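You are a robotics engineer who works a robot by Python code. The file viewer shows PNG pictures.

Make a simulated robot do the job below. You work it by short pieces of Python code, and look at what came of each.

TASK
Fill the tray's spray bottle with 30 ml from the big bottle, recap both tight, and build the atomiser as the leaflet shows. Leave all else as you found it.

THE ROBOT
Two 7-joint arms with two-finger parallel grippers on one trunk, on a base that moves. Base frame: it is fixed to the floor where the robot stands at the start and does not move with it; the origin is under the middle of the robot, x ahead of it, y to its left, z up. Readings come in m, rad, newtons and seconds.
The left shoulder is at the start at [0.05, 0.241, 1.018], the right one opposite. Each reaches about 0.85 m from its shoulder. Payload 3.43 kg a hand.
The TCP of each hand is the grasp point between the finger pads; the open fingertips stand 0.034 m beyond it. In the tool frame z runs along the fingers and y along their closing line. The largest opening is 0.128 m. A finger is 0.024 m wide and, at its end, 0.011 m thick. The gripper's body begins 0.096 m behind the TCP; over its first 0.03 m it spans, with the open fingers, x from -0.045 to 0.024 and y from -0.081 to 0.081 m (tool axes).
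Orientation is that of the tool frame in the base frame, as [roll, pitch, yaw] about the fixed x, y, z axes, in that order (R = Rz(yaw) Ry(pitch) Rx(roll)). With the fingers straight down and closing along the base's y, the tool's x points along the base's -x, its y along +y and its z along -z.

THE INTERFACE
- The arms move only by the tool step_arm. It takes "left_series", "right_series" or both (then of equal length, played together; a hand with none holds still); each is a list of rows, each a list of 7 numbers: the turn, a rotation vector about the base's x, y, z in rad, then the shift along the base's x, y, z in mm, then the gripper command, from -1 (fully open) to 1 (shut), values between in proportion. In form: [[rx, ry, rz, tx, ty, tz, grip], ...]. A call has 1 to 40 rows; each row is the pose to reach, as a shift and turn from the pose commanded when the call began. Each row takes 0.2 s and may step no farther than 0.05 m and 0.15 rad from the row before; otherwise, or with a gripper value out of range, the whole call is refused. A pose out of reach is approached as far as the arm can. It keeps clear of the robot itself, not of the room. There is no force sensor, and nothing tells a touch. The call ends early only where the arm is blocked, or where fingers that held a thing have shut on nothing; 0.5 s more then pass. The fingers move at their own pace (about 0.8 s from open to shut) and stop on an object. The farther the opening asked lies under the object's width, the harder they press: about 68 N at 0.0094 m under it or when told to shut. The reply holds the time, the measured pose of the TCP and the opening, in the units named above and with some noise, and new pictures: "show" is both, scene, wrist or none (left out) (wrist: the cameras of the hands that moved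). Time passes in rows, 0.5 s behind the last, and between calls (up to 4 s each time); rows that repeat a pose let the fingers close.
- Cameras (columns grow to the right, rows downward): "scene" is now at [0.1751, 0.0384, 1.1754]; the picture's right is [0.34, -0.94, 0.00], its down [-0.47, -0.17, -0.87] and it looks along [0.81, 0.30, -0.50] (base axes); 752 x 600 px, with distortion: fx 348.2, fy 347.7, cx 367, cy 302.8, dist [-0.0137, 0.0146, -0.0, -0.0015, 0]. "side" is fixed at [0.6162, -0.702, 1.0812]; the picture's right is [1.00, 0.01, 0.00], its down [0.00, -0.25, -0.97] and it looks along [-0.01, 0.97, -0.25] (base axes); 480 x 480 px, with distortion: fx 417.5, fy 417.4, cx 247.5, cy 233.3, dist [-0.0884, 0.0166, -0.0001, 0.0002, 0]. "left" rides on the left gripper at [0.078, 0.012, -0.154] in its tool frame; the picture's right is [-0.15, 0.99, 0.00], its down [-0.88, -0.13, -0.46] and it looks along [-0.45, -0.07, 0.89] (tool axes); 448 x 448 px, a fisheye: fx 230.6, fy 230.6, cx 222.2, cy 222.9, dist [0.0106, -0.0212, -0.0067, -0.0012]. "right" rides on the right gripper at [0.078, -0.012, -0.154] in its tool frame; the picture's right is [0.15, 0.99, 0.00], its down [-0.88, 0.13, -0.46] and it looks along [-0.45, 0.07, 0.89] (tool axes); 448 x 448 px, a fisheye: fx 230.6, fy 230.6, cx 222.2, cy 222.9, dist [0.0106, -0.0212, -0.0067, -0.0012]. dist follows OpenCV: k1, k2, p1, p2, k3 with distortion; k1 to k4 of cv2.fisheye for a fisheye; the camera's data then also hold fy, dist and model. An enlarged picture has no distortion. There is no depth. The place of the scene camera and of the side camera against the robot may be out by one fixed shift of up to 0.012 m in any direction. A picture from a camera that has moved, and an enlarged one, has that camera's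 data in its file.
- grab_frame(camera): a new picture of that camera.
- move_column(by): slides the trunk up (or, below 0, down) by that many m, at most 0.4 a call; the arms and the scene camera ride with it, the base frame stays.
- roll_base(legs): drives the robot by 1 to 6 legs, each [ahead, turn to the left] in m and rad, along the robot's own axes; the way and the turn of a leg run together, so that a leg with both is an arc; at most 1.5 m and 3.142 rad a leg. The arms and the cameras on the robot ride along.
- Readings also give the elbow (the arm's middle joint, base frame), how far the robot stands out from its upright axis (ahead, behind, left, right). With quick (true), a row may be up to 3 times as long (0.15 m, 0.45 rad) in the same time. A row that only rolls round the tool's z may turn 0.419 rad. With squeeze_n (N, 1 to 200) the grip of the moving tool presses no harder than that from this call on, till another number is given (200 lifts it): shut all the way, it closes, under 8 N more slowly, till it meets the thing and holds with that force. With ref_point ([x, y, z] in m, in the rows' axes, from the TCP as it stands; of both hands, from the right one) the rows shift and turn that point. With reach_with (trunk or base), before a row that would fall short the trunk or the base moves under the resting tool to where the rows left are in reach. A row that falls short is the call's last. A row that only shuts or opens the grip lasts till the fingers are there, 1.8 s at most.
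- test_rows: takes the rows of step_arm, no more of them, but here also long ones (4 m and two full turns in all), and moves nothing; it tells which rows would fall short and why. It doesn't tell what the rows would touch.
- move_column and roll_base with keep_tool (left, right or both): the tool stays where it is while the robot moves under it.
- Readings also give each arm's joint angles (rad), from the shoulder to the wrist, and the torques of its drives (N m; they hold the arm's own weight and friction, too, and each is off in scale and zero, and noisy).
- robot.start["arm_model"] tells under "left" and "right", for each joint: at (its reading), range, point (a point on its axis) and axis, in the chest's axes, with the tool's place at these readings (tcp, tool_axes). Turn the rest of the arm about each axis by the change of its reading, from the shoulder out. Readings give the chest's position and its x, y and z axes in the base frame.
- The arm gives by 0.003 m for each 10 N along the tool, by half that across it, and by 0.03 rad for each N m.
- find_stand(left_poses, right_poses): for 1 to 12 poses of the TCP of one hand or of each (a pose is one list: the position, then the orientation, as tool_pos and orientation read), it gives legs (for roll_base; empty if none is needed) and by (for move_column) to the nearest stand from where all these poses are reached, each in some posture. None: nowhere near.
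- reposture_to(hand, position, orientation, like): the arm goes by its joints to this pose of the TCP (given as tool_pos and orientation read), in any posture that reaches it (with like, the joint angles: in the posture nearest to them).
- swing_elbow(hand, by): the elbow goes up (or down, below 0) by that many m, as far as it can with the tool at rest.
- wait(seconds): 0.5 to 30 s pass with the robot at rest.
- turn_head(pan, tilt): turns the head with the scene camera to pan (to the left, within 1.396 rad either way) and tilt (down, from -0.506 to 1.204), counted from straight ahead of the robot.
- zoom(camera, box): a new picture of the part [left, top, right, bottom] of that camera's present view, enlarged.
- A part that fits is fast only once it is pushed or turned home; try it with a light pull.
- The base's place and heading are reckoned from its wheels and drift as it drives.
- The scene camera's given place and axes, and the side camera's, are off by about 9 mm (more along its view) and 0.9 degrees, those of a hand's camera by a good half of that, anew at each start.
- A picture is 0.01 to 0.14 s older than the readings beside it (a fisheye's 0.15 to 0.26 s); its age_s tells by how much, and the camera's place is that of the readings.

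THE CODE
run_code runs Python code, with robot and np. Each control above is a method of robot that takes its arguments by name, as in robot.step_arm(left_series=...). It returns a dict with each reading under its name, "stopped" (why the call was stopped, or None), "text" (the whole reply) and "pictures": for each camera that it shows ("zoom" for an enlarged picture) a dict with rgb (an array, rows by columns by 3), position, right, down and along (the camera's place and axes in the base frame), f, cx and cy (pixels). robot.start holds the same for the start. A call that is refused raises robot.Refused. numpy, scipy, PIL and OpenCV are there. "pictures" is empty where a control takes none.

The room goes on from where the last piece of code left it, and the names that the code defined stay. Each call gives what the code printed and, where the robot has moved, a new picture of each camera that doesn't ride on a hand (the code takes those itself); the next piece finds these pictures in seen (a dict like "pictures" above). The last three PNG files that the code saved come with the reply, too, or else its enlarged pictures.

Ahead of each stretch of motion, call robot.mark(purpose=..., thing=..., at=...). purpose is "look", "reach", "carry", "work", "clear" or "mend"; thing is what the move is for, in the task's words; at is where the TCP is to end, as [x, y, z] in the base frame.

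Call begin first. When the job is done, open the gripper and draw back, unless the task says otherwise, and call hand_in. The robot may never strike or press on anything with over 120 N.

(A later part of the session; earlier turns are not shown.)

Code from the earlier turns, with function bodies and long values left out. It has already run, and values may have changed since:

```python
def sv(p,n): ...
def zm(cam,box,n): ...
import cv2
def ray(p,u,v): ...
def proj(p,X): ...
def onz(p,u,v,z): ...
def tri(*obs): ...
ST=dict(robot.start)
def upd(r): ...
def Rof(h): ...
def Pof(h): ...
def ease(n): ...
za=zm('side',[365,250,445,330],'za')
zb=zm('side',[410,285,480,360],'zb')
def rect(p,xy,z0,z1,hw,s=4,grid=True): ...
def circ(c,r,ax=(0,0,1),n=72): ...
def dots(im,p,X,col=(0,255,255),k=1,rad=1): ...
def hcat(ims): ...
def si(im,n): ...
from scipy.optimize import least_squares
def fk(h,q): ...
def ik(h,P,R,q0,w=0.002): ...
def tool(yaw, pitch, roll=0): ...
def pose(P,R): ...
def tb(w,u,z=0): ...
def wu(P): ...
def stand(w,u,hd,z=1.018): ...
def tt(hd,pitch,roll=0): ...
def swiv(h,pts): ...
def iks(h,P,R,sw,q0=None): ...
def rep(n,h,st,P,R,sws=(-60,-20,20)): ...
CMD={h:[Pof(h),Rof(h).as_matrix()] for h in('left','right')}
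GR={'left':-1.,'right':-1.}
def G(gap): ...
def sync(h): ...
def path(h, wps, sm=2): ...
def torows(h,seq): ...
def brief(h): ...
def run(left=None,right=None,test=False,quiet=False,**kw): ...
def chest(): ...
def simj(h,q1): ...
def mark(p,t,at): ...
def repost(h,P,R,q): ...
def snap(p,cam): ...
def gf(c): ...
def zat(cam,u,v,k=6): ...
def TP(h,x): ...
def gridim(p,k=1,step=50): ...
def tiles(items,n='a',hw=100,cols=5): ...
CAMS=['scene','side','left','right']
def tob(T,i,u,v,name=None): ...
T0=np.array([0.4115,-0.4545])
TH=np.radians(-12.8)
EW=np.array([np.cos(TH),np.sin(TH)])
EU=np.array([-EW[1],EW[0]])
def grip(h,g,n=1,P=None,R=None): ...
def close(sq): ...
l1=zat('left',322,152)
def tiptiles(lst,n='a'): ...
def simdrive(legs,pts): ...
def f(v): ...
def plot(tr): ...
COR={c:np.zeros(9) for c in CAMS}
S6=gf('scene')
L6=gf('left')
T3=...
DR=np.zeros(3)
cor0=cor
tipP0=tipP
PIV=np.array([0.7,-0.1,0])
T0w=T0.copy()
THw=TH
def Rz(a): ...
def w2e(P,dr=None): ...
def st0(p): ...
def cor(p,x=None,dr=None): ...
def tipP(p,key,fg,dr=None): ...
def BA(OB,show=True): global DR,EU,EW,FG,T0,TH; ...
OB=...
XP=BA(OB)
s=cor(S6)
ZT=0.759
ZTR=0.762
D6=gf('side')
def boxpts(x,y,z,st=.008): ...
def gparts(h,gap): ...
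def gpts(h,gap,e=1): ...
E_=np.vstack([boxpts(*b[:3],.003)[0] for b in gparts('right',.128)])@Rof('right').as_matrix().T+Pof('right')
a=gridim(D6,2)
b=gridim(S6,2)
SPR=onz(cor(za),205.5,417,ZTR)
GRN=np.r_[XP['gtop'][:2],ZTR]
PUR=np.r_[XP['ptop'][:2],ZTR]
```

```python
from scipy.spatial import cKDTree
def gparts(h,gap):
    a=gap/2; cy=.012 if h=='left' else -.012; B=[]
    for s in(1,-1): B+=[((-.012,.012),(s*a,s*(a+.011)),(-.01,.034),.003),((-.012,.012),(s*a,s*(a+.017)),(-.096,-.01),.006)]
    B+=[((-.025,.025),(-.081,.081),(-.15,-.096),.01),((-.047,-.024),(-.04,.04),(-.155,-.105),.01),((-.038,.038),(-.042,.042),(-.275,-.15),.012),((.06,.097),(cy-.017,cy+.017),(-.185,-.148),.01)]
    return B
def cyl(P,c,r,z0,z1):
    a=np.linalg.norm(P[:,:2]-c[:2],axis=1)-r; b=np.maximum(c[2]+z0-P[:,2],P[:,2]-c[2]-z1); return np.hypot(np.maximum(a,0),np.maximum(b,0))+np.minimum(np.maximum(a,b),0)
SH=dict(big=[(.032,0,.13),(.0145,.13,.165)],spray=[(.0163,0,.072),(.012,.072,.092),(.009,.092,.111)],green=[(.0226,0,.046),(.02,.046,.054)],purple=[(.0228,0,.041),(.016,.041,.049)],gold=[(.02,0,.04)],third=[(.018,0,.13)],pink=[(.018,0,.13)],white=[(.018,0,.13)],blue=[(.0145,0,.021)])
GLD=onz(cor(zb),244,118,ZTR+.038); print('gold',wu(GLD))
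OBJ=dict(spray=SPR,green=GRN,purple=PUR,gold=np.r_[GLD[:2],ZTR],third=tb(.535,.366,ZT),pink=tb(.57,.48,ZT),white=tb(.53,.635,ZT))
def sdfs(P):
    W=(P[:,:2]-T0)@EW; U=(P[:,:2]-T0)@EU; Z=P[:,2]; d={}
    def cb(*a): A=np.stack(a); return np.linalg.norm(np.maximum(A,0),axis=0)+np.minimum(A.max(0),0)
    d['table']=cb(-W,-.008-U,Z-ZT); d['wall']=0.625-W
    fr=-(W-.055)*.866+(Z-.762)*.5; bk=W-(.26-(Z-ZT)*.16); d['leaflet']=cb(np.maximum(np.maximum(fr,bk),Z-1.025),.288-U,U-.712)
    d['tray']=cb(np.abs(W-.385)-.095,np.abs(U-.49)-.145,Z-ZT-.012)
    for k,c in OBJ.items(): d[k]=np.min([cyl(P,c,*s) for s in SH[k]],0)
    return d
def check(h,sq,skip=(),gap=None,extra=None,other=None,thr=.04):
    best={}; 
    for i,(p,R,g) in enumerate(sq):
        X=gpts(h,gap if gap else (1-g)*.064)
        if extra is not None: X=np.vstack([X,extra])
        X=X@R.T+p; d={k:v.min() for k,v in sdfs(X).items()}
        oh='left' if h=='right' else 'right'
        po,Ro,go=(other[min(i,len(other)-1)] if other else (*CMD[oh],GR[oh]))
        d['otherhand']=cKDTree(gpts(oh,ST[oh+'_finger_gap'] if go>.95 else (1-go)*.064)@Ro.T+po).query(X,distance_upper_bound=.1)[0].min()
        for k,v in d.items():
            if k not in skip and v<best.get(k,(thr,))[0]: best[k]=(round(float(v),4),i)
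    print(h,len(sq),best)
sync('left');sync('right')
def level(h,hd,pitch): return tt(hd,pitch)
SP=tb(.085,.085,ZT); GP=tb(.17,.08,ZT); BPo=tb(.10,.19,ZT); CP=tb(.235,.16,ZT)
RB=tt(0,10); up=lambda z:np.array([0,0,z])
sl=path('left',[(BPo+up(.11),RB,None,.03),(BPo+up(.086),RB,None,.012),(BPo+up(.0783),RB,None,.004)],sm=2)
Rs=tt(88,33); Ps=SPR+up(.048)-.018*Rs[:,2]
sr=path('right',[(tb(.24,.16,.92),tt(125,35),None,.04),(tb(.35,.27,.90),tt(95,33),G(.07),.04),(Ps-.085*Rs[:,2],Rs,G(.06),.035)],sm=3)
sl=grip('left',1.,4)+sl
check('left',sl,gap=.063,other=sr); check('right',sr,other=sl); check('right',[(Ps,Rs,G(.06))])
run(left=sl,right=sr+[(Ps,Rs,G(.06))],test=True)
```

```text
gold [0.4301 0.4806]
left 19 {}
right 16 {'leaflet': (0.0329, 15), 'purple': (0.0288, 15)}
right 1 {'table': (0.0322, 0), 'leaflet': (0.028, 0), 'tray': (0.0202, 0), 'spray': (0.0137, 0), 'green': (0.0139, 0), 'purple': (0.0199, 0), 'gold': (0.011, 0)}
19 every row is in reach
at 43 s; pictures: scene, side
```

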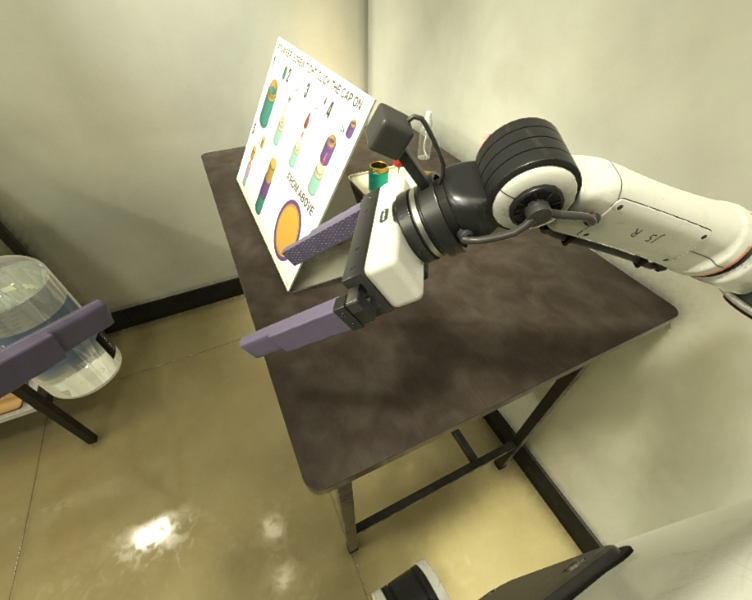

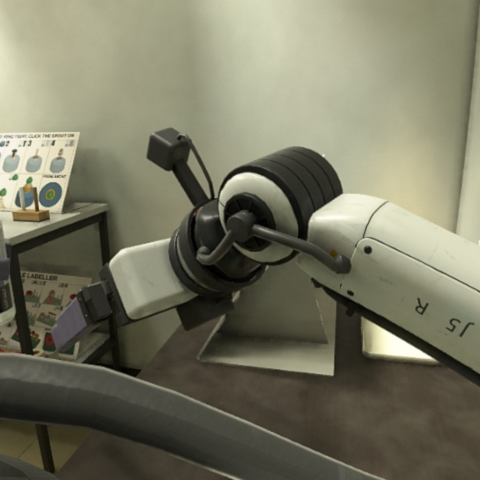

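```python
mark('carry','big bottle',sl[-1][0])
r=upd(robot.swing_elbow(hand='left',by=-0.2)); brief('left')
run(left=sl,right=sr)
R7=gf('right'); S7=gf('scene')
def ovl(im,p,name,c,k=1,col=(0,255,255)):
    q=cor(p)
    for r,z0,z1 in SH[name]: dots(im,q,circ(c+up(z0),r,n=48),col,k,0 if k==1 else 1); dots(im,q,circ(c+up(z1),r,n=48),col,k,0 if k==1 else 1)
def zP(cam,P,k=6):
    full=gf(cam); u,v=proj(cor(full),P)[0]; return zat(cam,u,v,k)
z=zP('right',SPR+up(.05),3); im=gridim(z,2)
for n in('spray','green','purple','gold'): ovl(im,z,n,OBJ[n],2)
si(im,'a')
```

```text
left P [ 0.2748 -0.2544  0.9303] wu [-0.1609  0.1703] err mm [-0.1  1.4 -0.5] rot err [-0.001  0.001  0.003] gap 0.0634
   q [0.253, 0.817, -0.18, 2.339, -1.895, 0.761, -0.14] tq [9.12, 5.08, 5.85, 4.0, 0.08, -1.99, 0.08] elbow [-0.492 -0.189] 0.8156 chest z 1.0198 t 45.5
left P [ 0.535  -0.2852  0.8375] wu [0.1003 0.1909] err mm [0.4 0.9 0.2] rot err [0.002 0.003 0.004] gap 0.0634
   q [0.709, 0.143, -0.733, 1.478, -1.459, 1.005, -1.021] tq [14.27, -3.62, 5.6, 6.19, 1.41, -0.97, 0.06] elbow [-0.306 -0.036] 0.7949 chest z 1.0193 t 49.6
right P [ 0.8255 -0.1374  0.8655] wu [0.3563 0.3927] err mm [ 1.3 -0.3 -0.6] rot err [0.003 0.004 0.007] gap 0.0609
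   q [0.897, 1.089, -0.756, 1.689, -2.4, 0.948, 0.661] tq [14.54, 8.1, 5.35, 2.35, -0.52, -1.02, -0.07] elbow [ 0.474 -0.07 ] 0.9328 chest z 1.0193 t 49.6
at 50 s; pictures: scene, side, a.png
```

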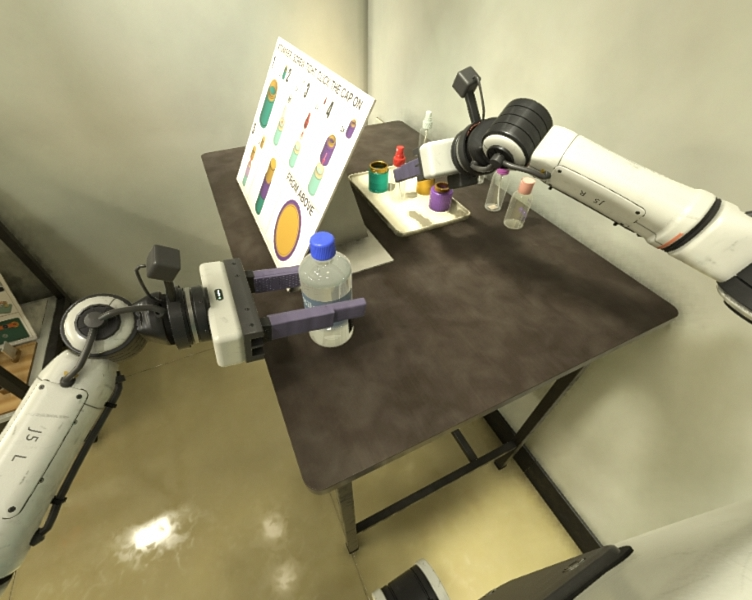

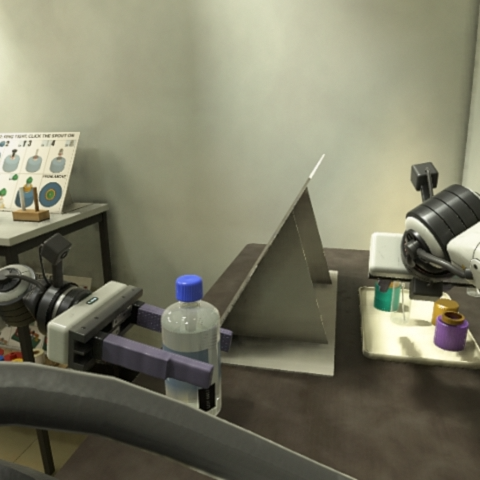

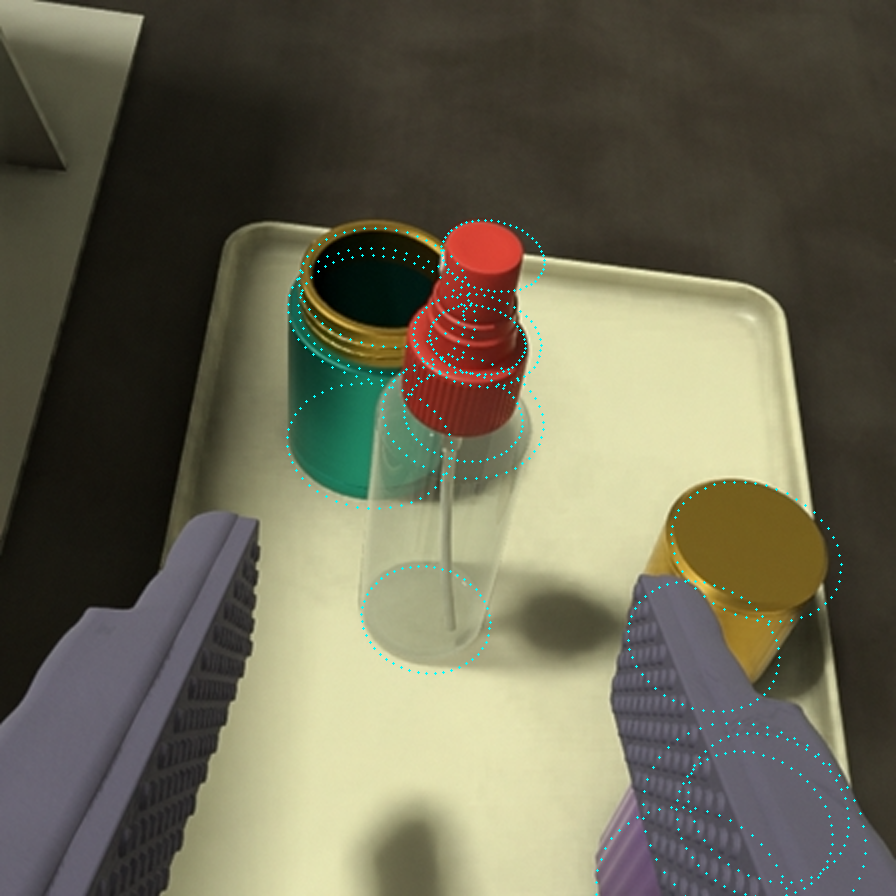

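```python
OB+=[(z,'gtop',189.5,140),(z,'pump0',242,124),(za,'pump0',240,58),(z,'goldtop',373.5,272.5),(zb,'goldtop',244,117)]
XP=BA(OB)
SH['fourth']=SH['third']; OBJ['fourth']=onz(cor(S7),513,223,ZT); print(wu(OBJ['fourth']),wu(onz(cor(S7),492,207,ZT)))
OBJ['big']=np.r_[Pof('left')[:2],ZT]
for n,k in(('spray','pump0'),('green','gtop'),('gold','goldtop'),('purple','ptop')): OBJ[n]=np.r_[XP[k][:2],ZTR]
GRN0=OBJ['green'].copy()
def held(name,P,R): 
    X=np.vstack([circ(OBJ[name]+up(z),r,n=24) for r,z0,z1 in SH[name] for z in np.linspace(z0,z1,4)]); return (X-P)@R
Ps=OBJ['spray']+up(.048)-.018*Rs[:,2]
s1=path('right',[(Ps,Rs,G(.056),.02)]); check('right',s1)
```

```text
scene [-0.0042 -0.0055 -0.0058 -0.0087 -0.0067 -0.014  -0.0001  0.0011 -0.0005]
side [ 0.001  -0.0007 -0.0053 -0.0075 -0.0003  0.0001 -0.0005  0.0001 -0.0012]
left [-0.0024 -0.0027 -0.0091  0.0004  0.0107  0.0048 -0.0021 -0.0005 -0.0002]
right [-0.      0.0017 -0.     -0.0064  0.0052 -0.0008  0.0005 -0.0017 -0.0002]
fg [0.0115 0.0004 0.0331] dr [-0.0222  0.0093  0.0276]
[0.4 0.2 0.5 0.3 0.5 0.2 0.1 0.2 0.1 0.5 0.2 0.6 0.  0.4 0.2 0.4 0.1 0.
 0.7 0.3 0.1 0.5 0.1 0.2 0.7 0.2 1.  0.2 0.4 0.9 0.8 0.2 1.2 1.2 1.8 2.
 0.4 0.4 0.4 1.3 0.9 0.8 0.2 0.3 0.4 0.1 1.2 0.4 0.6 0.1 0.2 0.3 0.2 0.4
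 0.  0.1 0.1 0.2]
BL [0.5915 0.2309 0.7637] [0.0556 0.7083]
BR [ 0.517  -0.1808  0.7638] [0.0625 0.29  ]
TL [0.7368 0.2038 1.0231] [0.2033 0.71  ]
TR [ 0.664  -0.2058  1.0233] [0.2116 0.2941]
cap [0.7243 0.2829 0.912 ] [0.1756 0.7851]
cap2 [0.7266 0.2834 0.9108] [0.1779 0.7861]
goldtop [ 0.9148 -0.0626  0.7994] [0.4298 0.4833]
gtop [0.8355 0.0064 0.8159] [0.3385 0.5356]
pR [ 0.5195 -0.1811  0.7585] [0.0651 0.2902]
ptop [ 0.8942 -0.133   0.8106] [0.4232 0.4102]
pump0 [ 0.8433 -0.05    0.8719] [0.3572 0.4817]
[0.5314 0.3022] [0.5312 0.3686]
right 7 {'leaflet': (0.027, 6), 'purple': (0.0217, 4), 'spray': (0.0117, 5), 'gold': (0.0133, 5), 'tray': (0.0202, 6), 'green': (0.0119, 6), 'table': (0.0322, 6)}
at 50 s; pictures: none, as the robot has not moved
```

```python
mark('reach','spray bottle',Ps)
run(right=close(s1),squeeze_n=12)
Rs2=tt(165,33); Ps2=SP+up(.048)-.018*Rs2[:,2]
s2=path('right',[(Ps+up(.035),None,None,.02),(tb(.34,.24,.86),tt(105,33),None,.04),(tb(.2,.085,.85),tt(155,33),None,.04),(Ps2+up(.02),Rs2,None,.03),(Ps2+up(.004),None,None,.008),(Ps2+up(-.0003),None,None,.003)],sm=2.5)
check('right',s2,skip=['spray'],gap=.032,extra=held('spray',Ps,Rs)); run(right=s2,test=True)
z=zP('right',OBJ['spray']+up(.06),3); im=gridim(z,2); ovl(im,z,'spray',OBJ['spray'],2); si(im,'a')
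```

```text
right P [ 0.8398 -0.0657  0.8209] wu [0.3568 0.4657] err mm [-0.  -1.   1.1] rot err [ 0.002 -0.     0.001] gap 0.0316
   q [0.988, 0.86, -0.833, 1.304, -2.435, 0.801, 0.515] tq [18.47, 5.4, 4.22, 2.45, -0.36, -1.0, -0.1] elbow [ 0.428 -0.022] 0.9105 chest z 1.0193 t 53.1
right 25 {'table': (-0.0003, 24), 'leaflet': (0.0277, 0), 'tray': (-0.005, 0), 'green': (0.0129, 0), 'purple': (0.0323, 0), 'gold': (0.0255, 0), 'otherhand': (0.0243, 19)}
25 every row is in reach
at 53 s; pictures: scene, side, a.png
```

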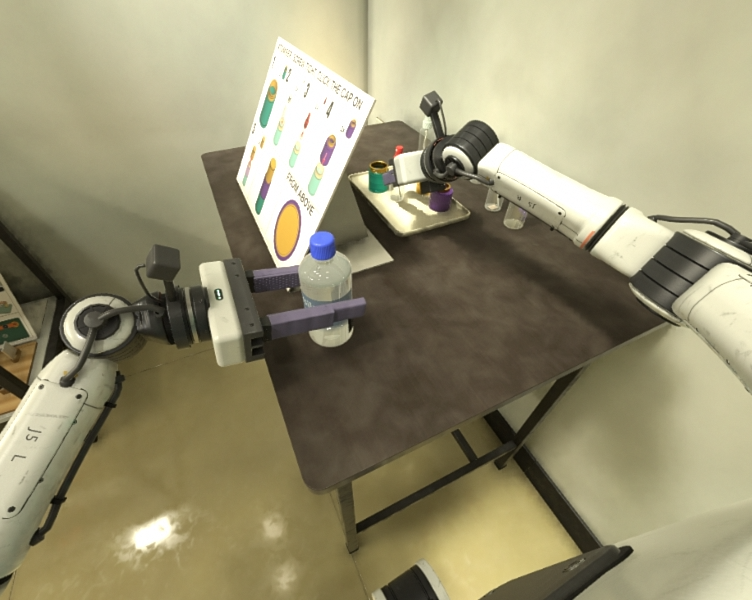

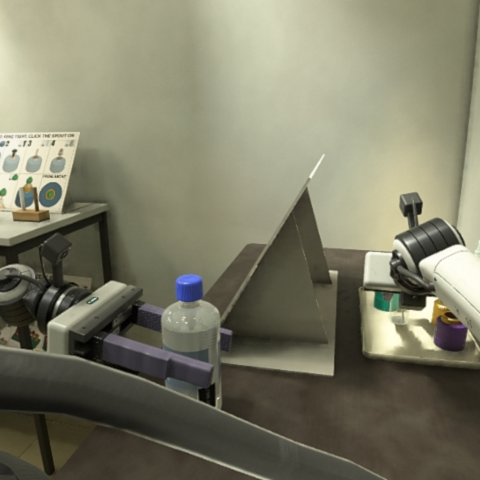

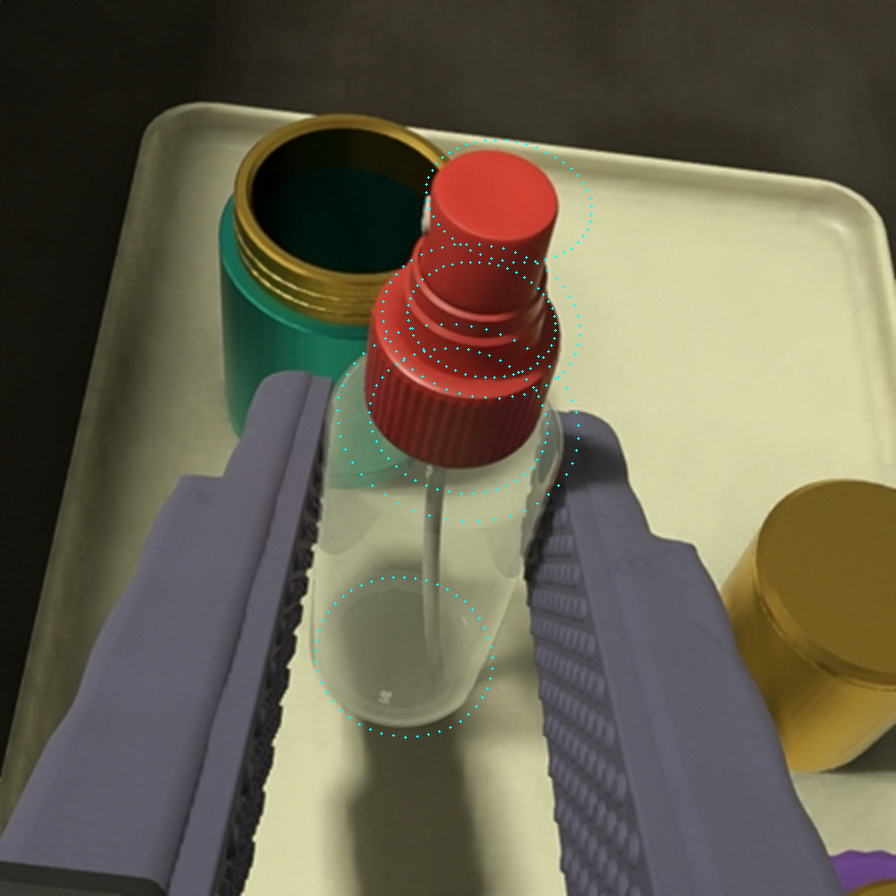

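```python
mark('carry','spray bottle',Ps2)
run(right=s2); OBJ['spray']=SP.copy()
ims=[]
for c,k in(('right',3),('scene',5)):
    z=zP(c,SP+up(.055),k); kk=2 if c=='right' else 1; im=gridim(z,kk); ovl(im,z,'spray',SP,kk); ims.append(im)
si(hcat(ims),'a')
```

```text
right P [ 0.513  -0.3933  0.8169] wu [0.1    0.0808] err mm [ 0.1 -0.5  0.4] rot err [-0.003  0.001 -0.003] gap 0.0316
   q [0.904, 1.482, -1.18, 2.363, -1.196, 0.539, -0.74] tq [7.71, 5.84, 3.83, 1.69, 0.26, -0.93, -0.08] elbow [ 0.521 -0.161] 0.9977 chest z 1.019 t 58.2
at 58 s; pictures: scene, side, a.png
```

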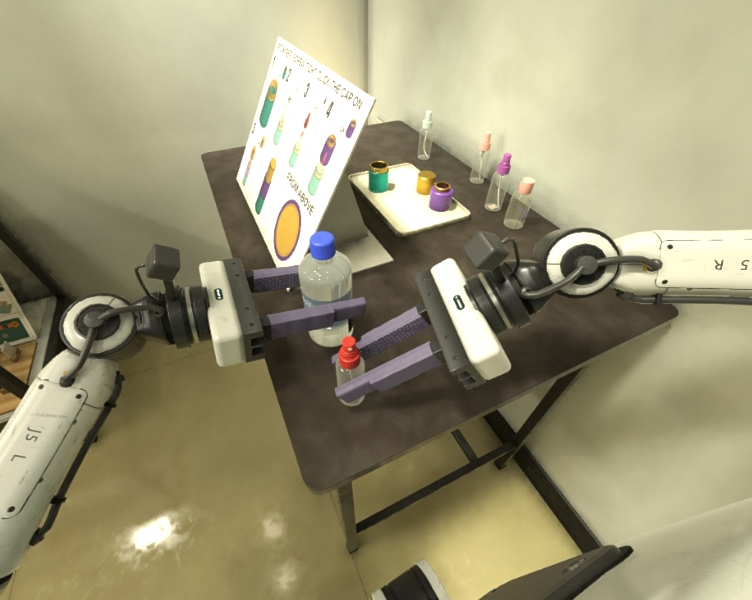

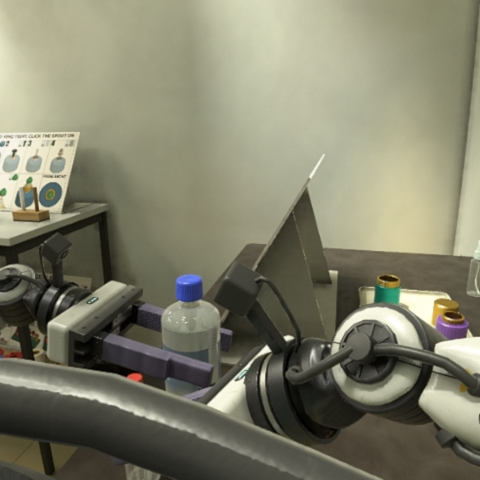

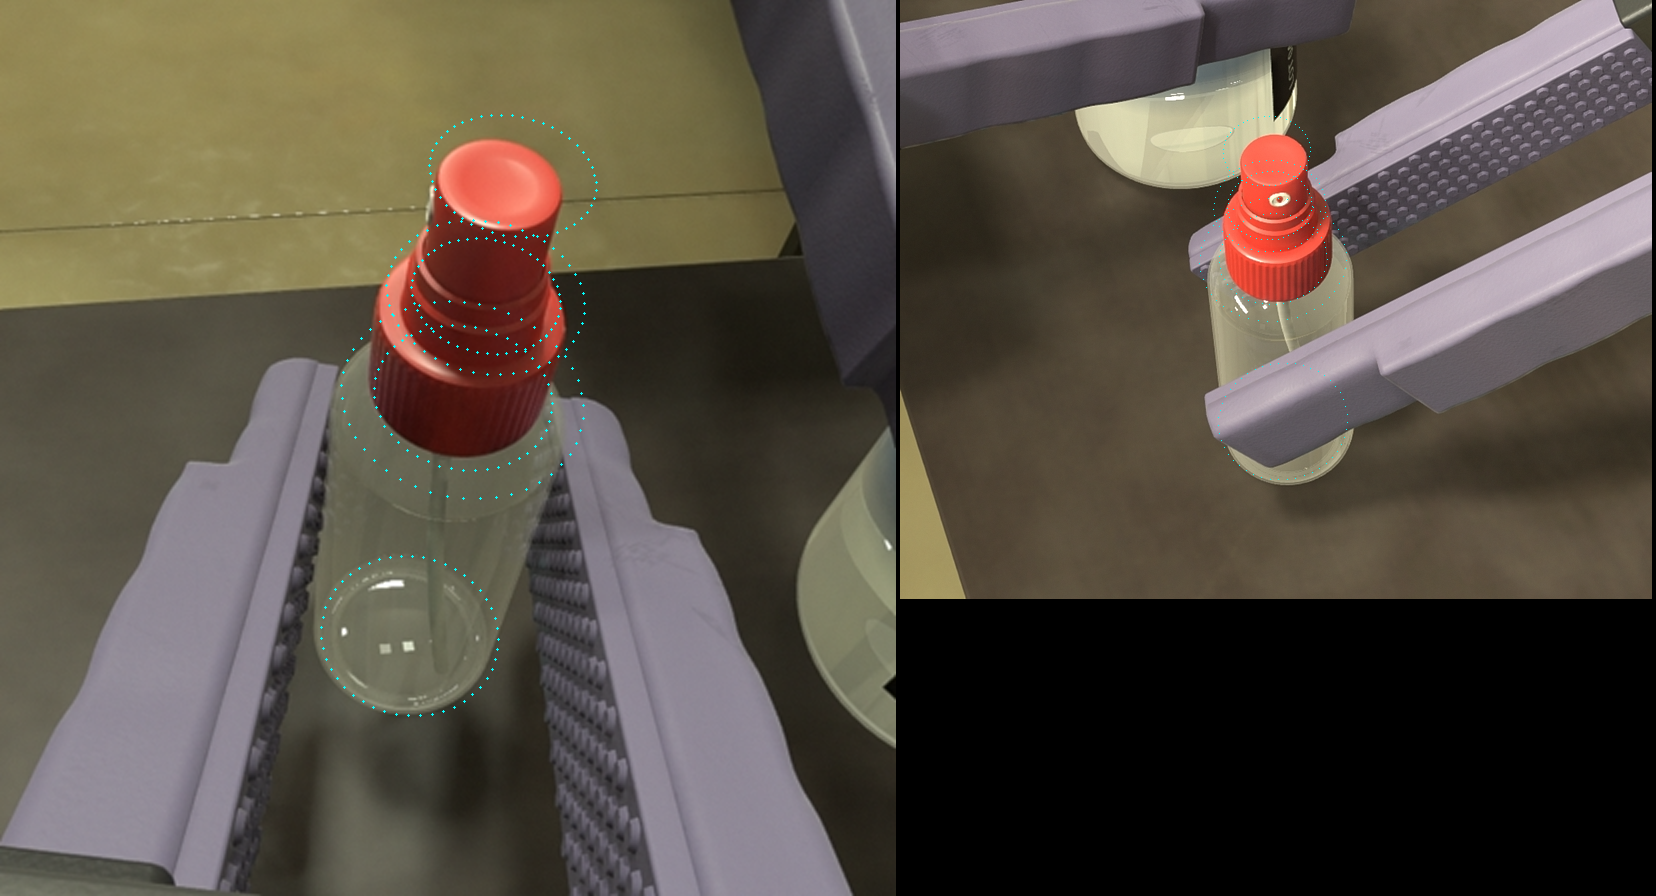

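```python
Rg=tt(92,33); Pg_=OBJ['green']+up(.032)-.018*Rg[:,2]
def opening(h,gap):
    GR[h]=G(gap); return grip(h,G(gap))
o=opening('right',.056)
s3=o+path('right',[(Ps2-.06*Rs2[:,2],None,None,.025),(tb(.27,.15,.87),tt(125,33),None,.04),(tb(.345,.30,.875),Rg,G(.062),.04),(Pg_-.06*Rg[:,2],None,None,.035),(Pg_,None,None,.02)],sm=2.5)
check('right',s3); run(right=s3,test=True)
```

```text
right 25 {'table': (0.0162, 24), 'spray': (0.0117, 0), 'big': (0.0353, 0), 'otherhand': (0.0198, 1), 'leaflet': (0.0135, 24), 'purple': (0.0243, 24), 'gold': (0.0237, 24), 'tray': (0.0042, 24), 'green': (0.0084, 22)}
25 every row is in reach
at 58 s; pictures: scene, side
```

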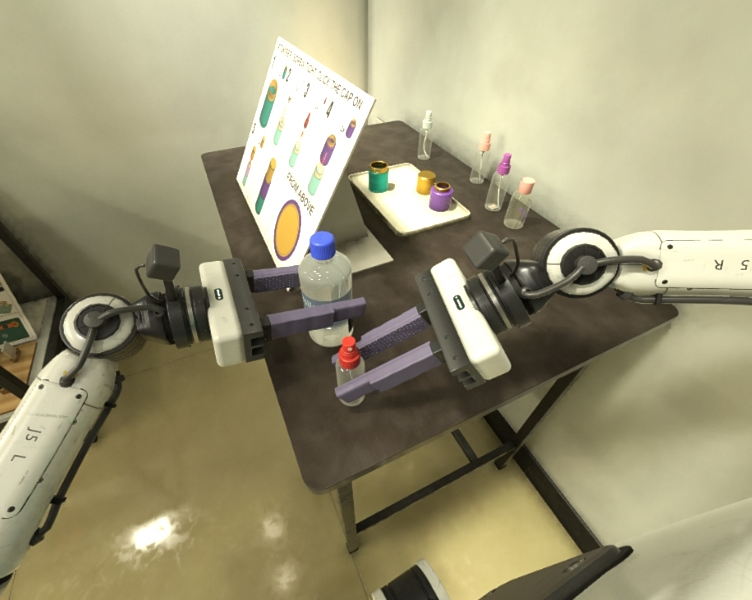

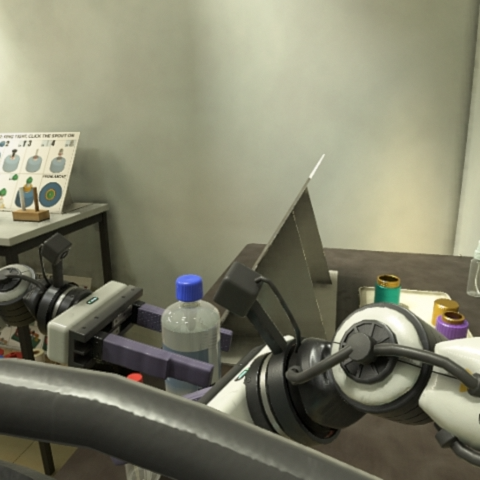

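```python
mark('reach','atomiser base',Pg_)
run(right=close(s3),squeeze_n=15)
GG0=(Pof('right'),Rof('right').as_matrix())
z=zP('right',OBJ['green']+up(.04),4); im=gridim(z,2); ovl(im,z,'green',OBJ['green'],2); zg=z
z2=zP('scene',SP+up(.055),6); im2=gridim(z2,1); ovl(im2,z2,'spray',SP,1)
si(hcat([im,im2]),'a')
Rg2=tt(165,33); Pg2=GP+up(.032)-.018*Rg2[:,2]
s4=path('right',[(Pg_+up(.04),None,None,.02),(tb(.34,.25,.85),tt(105,33),None,.04),(tb(.24,.10,.835),tt(155,33),None,.04),(Pg2+up(.018),Rg2,None,.03),(Pg2+up(.004),None,None,.008),(Pg2+up(-.0003),None,None,.003)],sm=2.5)
check('right',s4,skip=['green'],gap=.045,extra=held('green',Pg_,Rg))
```

```text
right P [ 0.8336 -0.0106  0.8042] wu [0.34   0.5185] err mm [ 0.6 -2.1  0.4] rot err [0.    0.001 0.003] gap 0.0444
   q [1.086, 0.653, -0.813, 0.934, -2.304, 0.688, 0.197] tq [21.26, 4.14, 3.36, 3.48, -0.15, -1.13, -0.13] elbow [0.378 0.022] 0.9144 chest z 1.0198 t 66.0
right 24 {'table': (-0.0003, 23), 'leaflet': (0.0142, 0), 'tray': (-0.0046, 0), 'purple': (0.0285, 0), 'gold': (0.033, 0)}
at 66 s; pictures: scene, side, a.png
```

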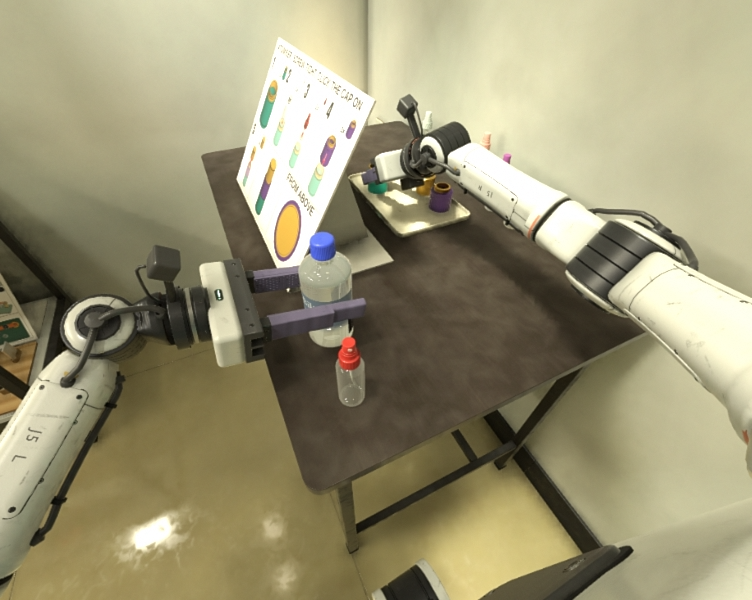

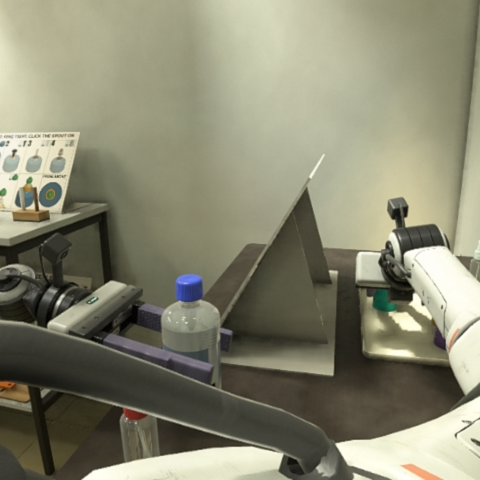

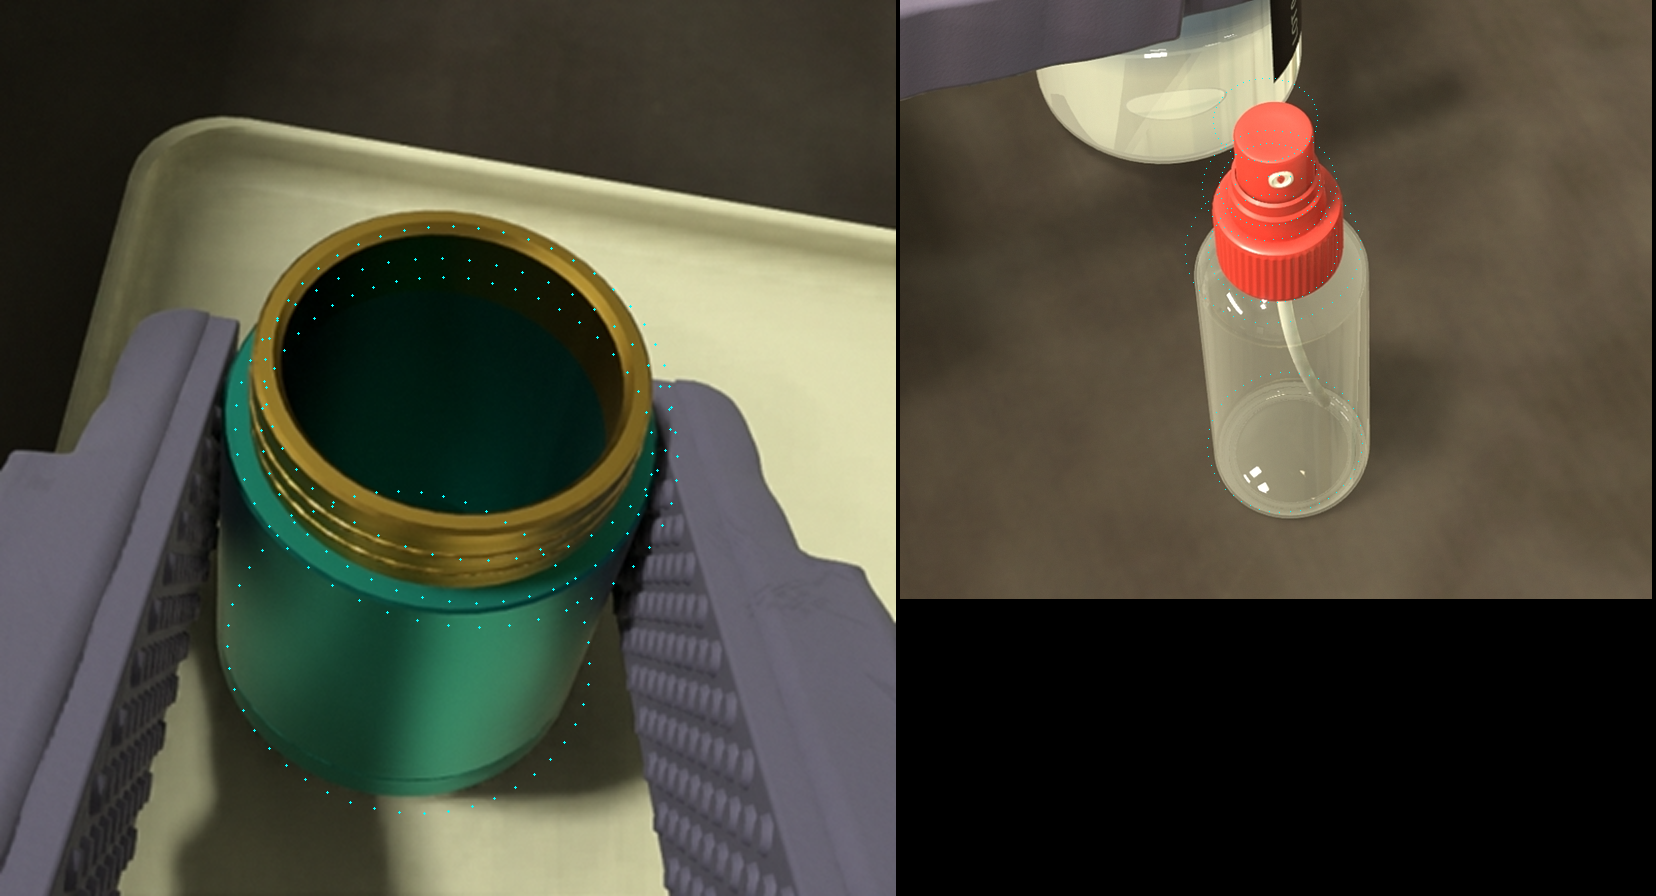

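```python
mark('carry','atomiser base',Pg2)
run(right=s4); OBJ['green']=GP.copy()
Cc=OBJ['big']+up(.153)
zs=[zP(c,Cc,6) for c in('scene','side','left')]
def blob(p,kind):
    h=cv2.cvtColor(p['rgb'],cv2.COLOR_RGB2HSV).astype(int); H,S_,V=h[...,0],h[...,1],h[...,2]
    m={'blue':(H>105)&(H<125)&(S_>110)&(V>40),'red':((H<8)|(H>172))&(S_>110)&(V>30),'purple':(H>128)&(H<150)&(S_>115)}[kind]
    cs,_=cv2.findContours(cv2.morphologyEx(m.astype(np.uint8),cv2.MORPH_OPEN,np.ones((3,3))),cv2.RETR_EXTERNAL,cv2.CHAIN_APPROX_NONE); c=cv2.convexHull(max(cs,key=cv2.contourArea)); M=cv2.moments(c); return M['m10']/M['m00'],M['m01']/M['m00']
ob=[(cor(p),*blob(p,'blue')) for p in zs]; X,res=tri(*ob); print(X,wu(X),res,wu(Pof('left')))
for i,j in((0,1),(0,2),(1,2)): Y=tri(ob[i],ob[j])[0]; print(wu(Y),Y[2])
BC=X; OB+=[(p,'capB',*blob(p,'blue')) for p in zs]
si(hcat([p['rgb'] for p in zs]),'a')
```

```text
right P [ 0.5958 -0.4154  0.8013] wu [0.1855 0.0752] err mm [ 0.6 -1.1  0.8] rot err [-0.002  0.001  0.003] gap 0.0447
   q [0.958, 1.696, -1.34, 2.227, -0.686, 0.653, -1.375] tq [6.19, 6.43, 4.37, 1.38, 0.47, -0.32, -0.01] elbow [ 0.527 -0.213] 1.0341 chest z 1.0198 t 71.2
[ 0.5327 -0.2863  0.9133] [0.0984 0.1895] [0.0007678549312566822, 0.0006750483839617817, 0.0012583248131952385] [0.1003 0.1911]
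[0.0984 0.1882] 0.9134305044531996
[0.0989 0.1898] 0.9133830541714861
[0.098  0.1899] 0.9135896642069795
at 71 s; pictures: scene, side, a.png
```

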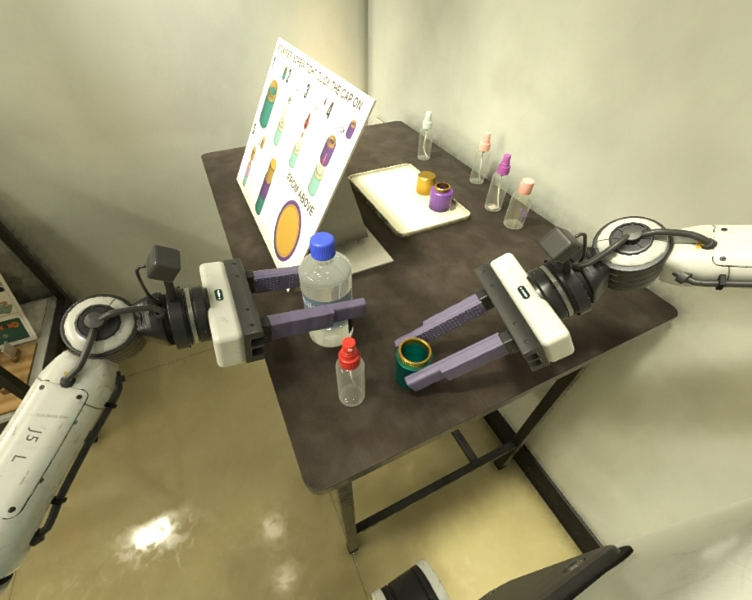

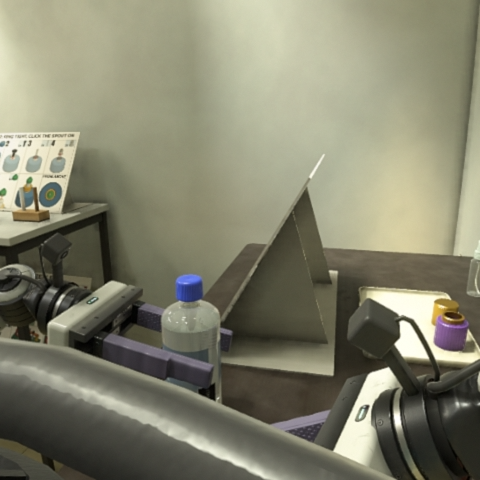

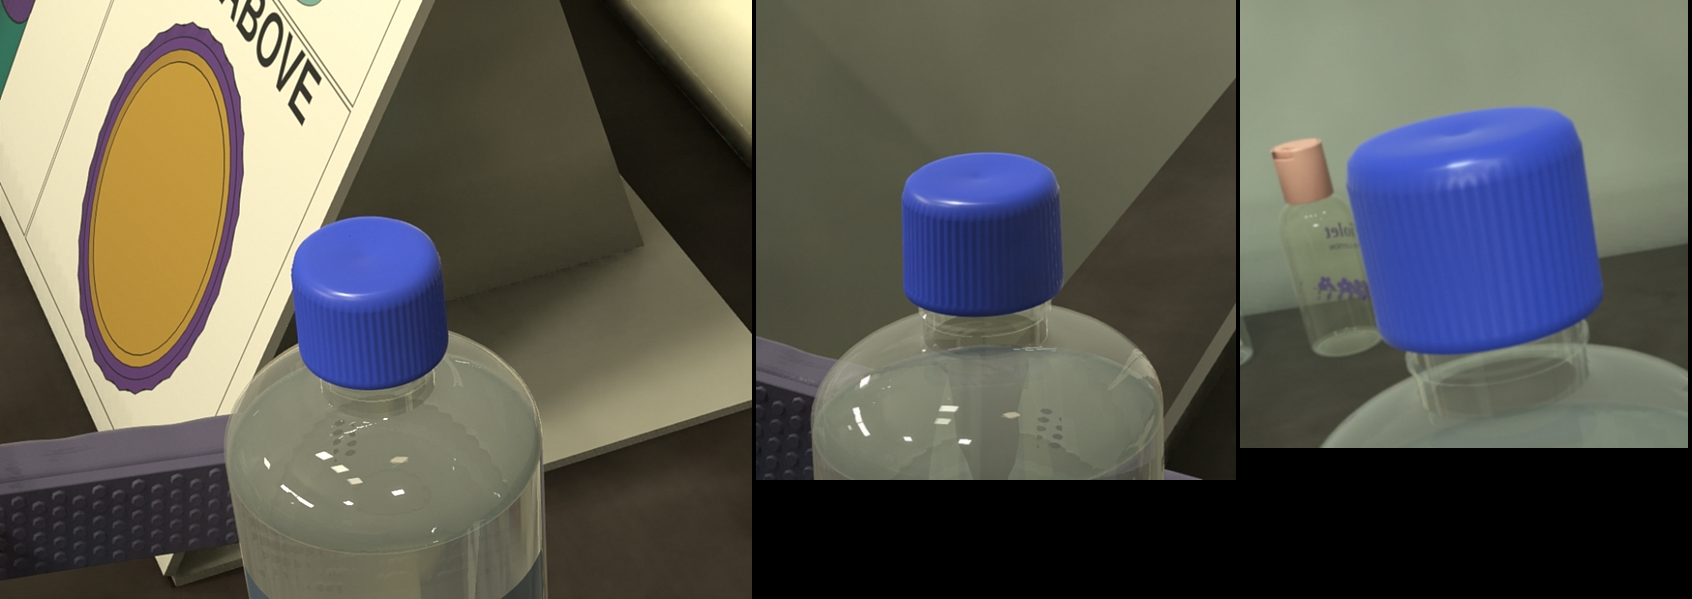

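```python
def simq(h,sq):
    q=np.array(ST[h+'_joint angles']); c,Rc=chest()
    for p,R,g in sq: q,e=ik(h,Rc.T@(p-c),Rc.T@R,q)
    print('q',np.round(q,2),round(e,4)); return q
def top(hd): return tt(hd,90)
Pc=np.r_[BC[:2],BC[2]+.0265]
o=opening('right',.066)
s5=o+path('right',[(Pg2+up(.05)-.02*Rg2[:,2],None,None,.025),(tb(.19,.11,.96),tt(120,75),None,.04,.14),(Pc+up(.05),top(40),G(.05),.04,.14),(Pc+up(.025),top(5),None,.02,.14)],sm=2.5)
check('right',s5); simq('right',s5); run(right=s5,test=True)
```

```text
right 29 {'table': (0.0129, 0), 'green': (0.0104, 0), 'big': (0.0114, 28)}
q [ 1.8   0.54 -1.31  1.56 -1.36  1.94  2.63] 0.0
29 every row is in reach
at 71 s; pictures: scene, side
```

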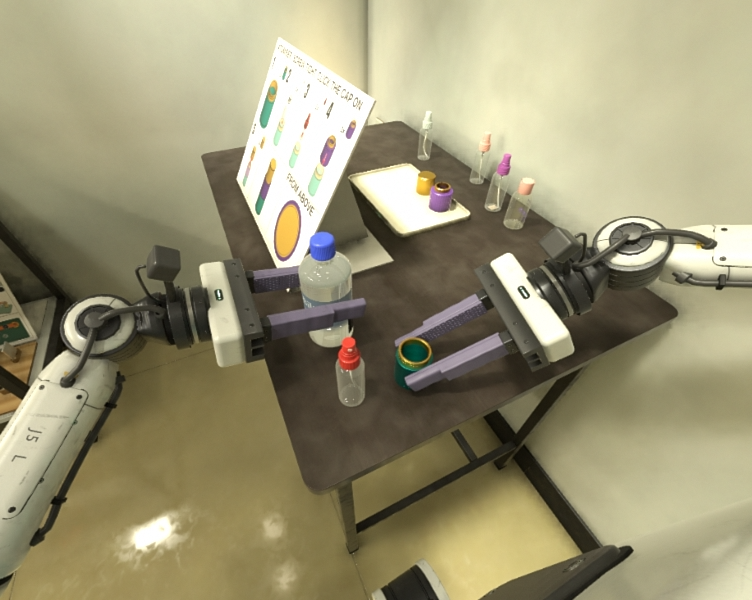

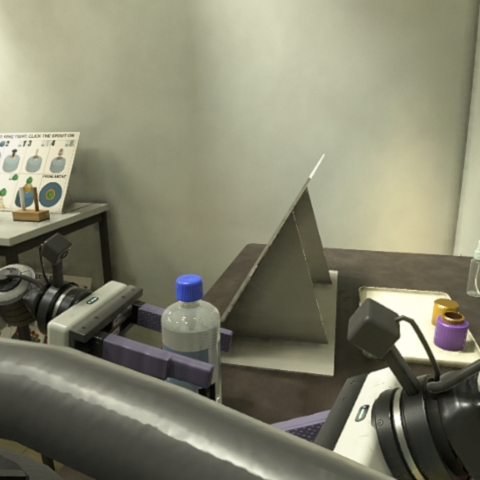

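```python
s5=o+path('right',[(Pg2+up(.05)-.02*Rg2[:,2],None,None,.025),(tb(.19,.11,.96),tt(120,75),None,.04,.14),(Pc+up(.055),top(45),G(.05),.04,.14),(Pc+up(.025),top(15),None,.02,.14),(Pc,top(5),None,.012)],sm=2.5)
check('right',s5); mark('reach','big bottle cap',Pc)
run(right=s5)
def look(P,cams,k=6,marks=(),n='a',kk=None):
    zs=[zP(c,P,k) for c in cams]; ims=[]
    for p in zs:
        m=kk or 600/p['rgb'].shape[0]; im=cv2.resize(p['rgb'],None,fx=m,fy=m,interpolation=cv2.INTER_CUBIC)
        for i,X in enumerate(marks): dots(im,cor(p),X,[(0,255,255),(255,255,0),(0,255,0),(255,0,255)][i%4],m,1)
        ims.append(im if im.shape[1]<=im.shape[0] else im[:,(im.shape[1]-im.shape[0])//2:][:,:im.shape[0]])
    si(hcat(ims) if len(ims)<4 else np.vstack([hcat(ims[:2]),hcat(ims[2:])]),n); return zs
def tips(h): return np.array([TP(h,[sx*FG[0],sy*(ST[h+'_finger_gap']/2+FG[1]),FG[2]]) for sx in(1,-1) for sy in(1,-1)])
zs=look(BC,['right','scene','side','left'],5,[np.vstack([circ(BC+up(s*.0095),.0142,n=36) for s in(1,-1)]),tips('right')])
u=onz(cor(zs[0]),*blob(zs[0],'blue'),BC[2]); print('cap in tool',Rof('right').inv().apply(u-Pof('right')))
```

```text
right 30 {'table': (0.0129, 0), 'green': (0.0104, 0), 'big': (0.0092, 29)}
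right P [ 0.5316 -0.2876  0.9392] wu [0.0976 0.1881] err mm [-1.1 -1.3 -0.6] rot err [-0.001 -0.005  0.001] gap 0.0512
   q [2.021, 0.572, -1.689, 1.609, -1.192, 1.688, 2.576] tq [17.13, -0.45, 4.77, -1.83, -0.14, 0.02, -0.12] elbow [0.354 0.035] 1.1367 chest z 1.0183 t 78.2
cap in tool [ 0.003  -0.0037  0.0259]
at 78 s; pictures: scene, side, a.png
```

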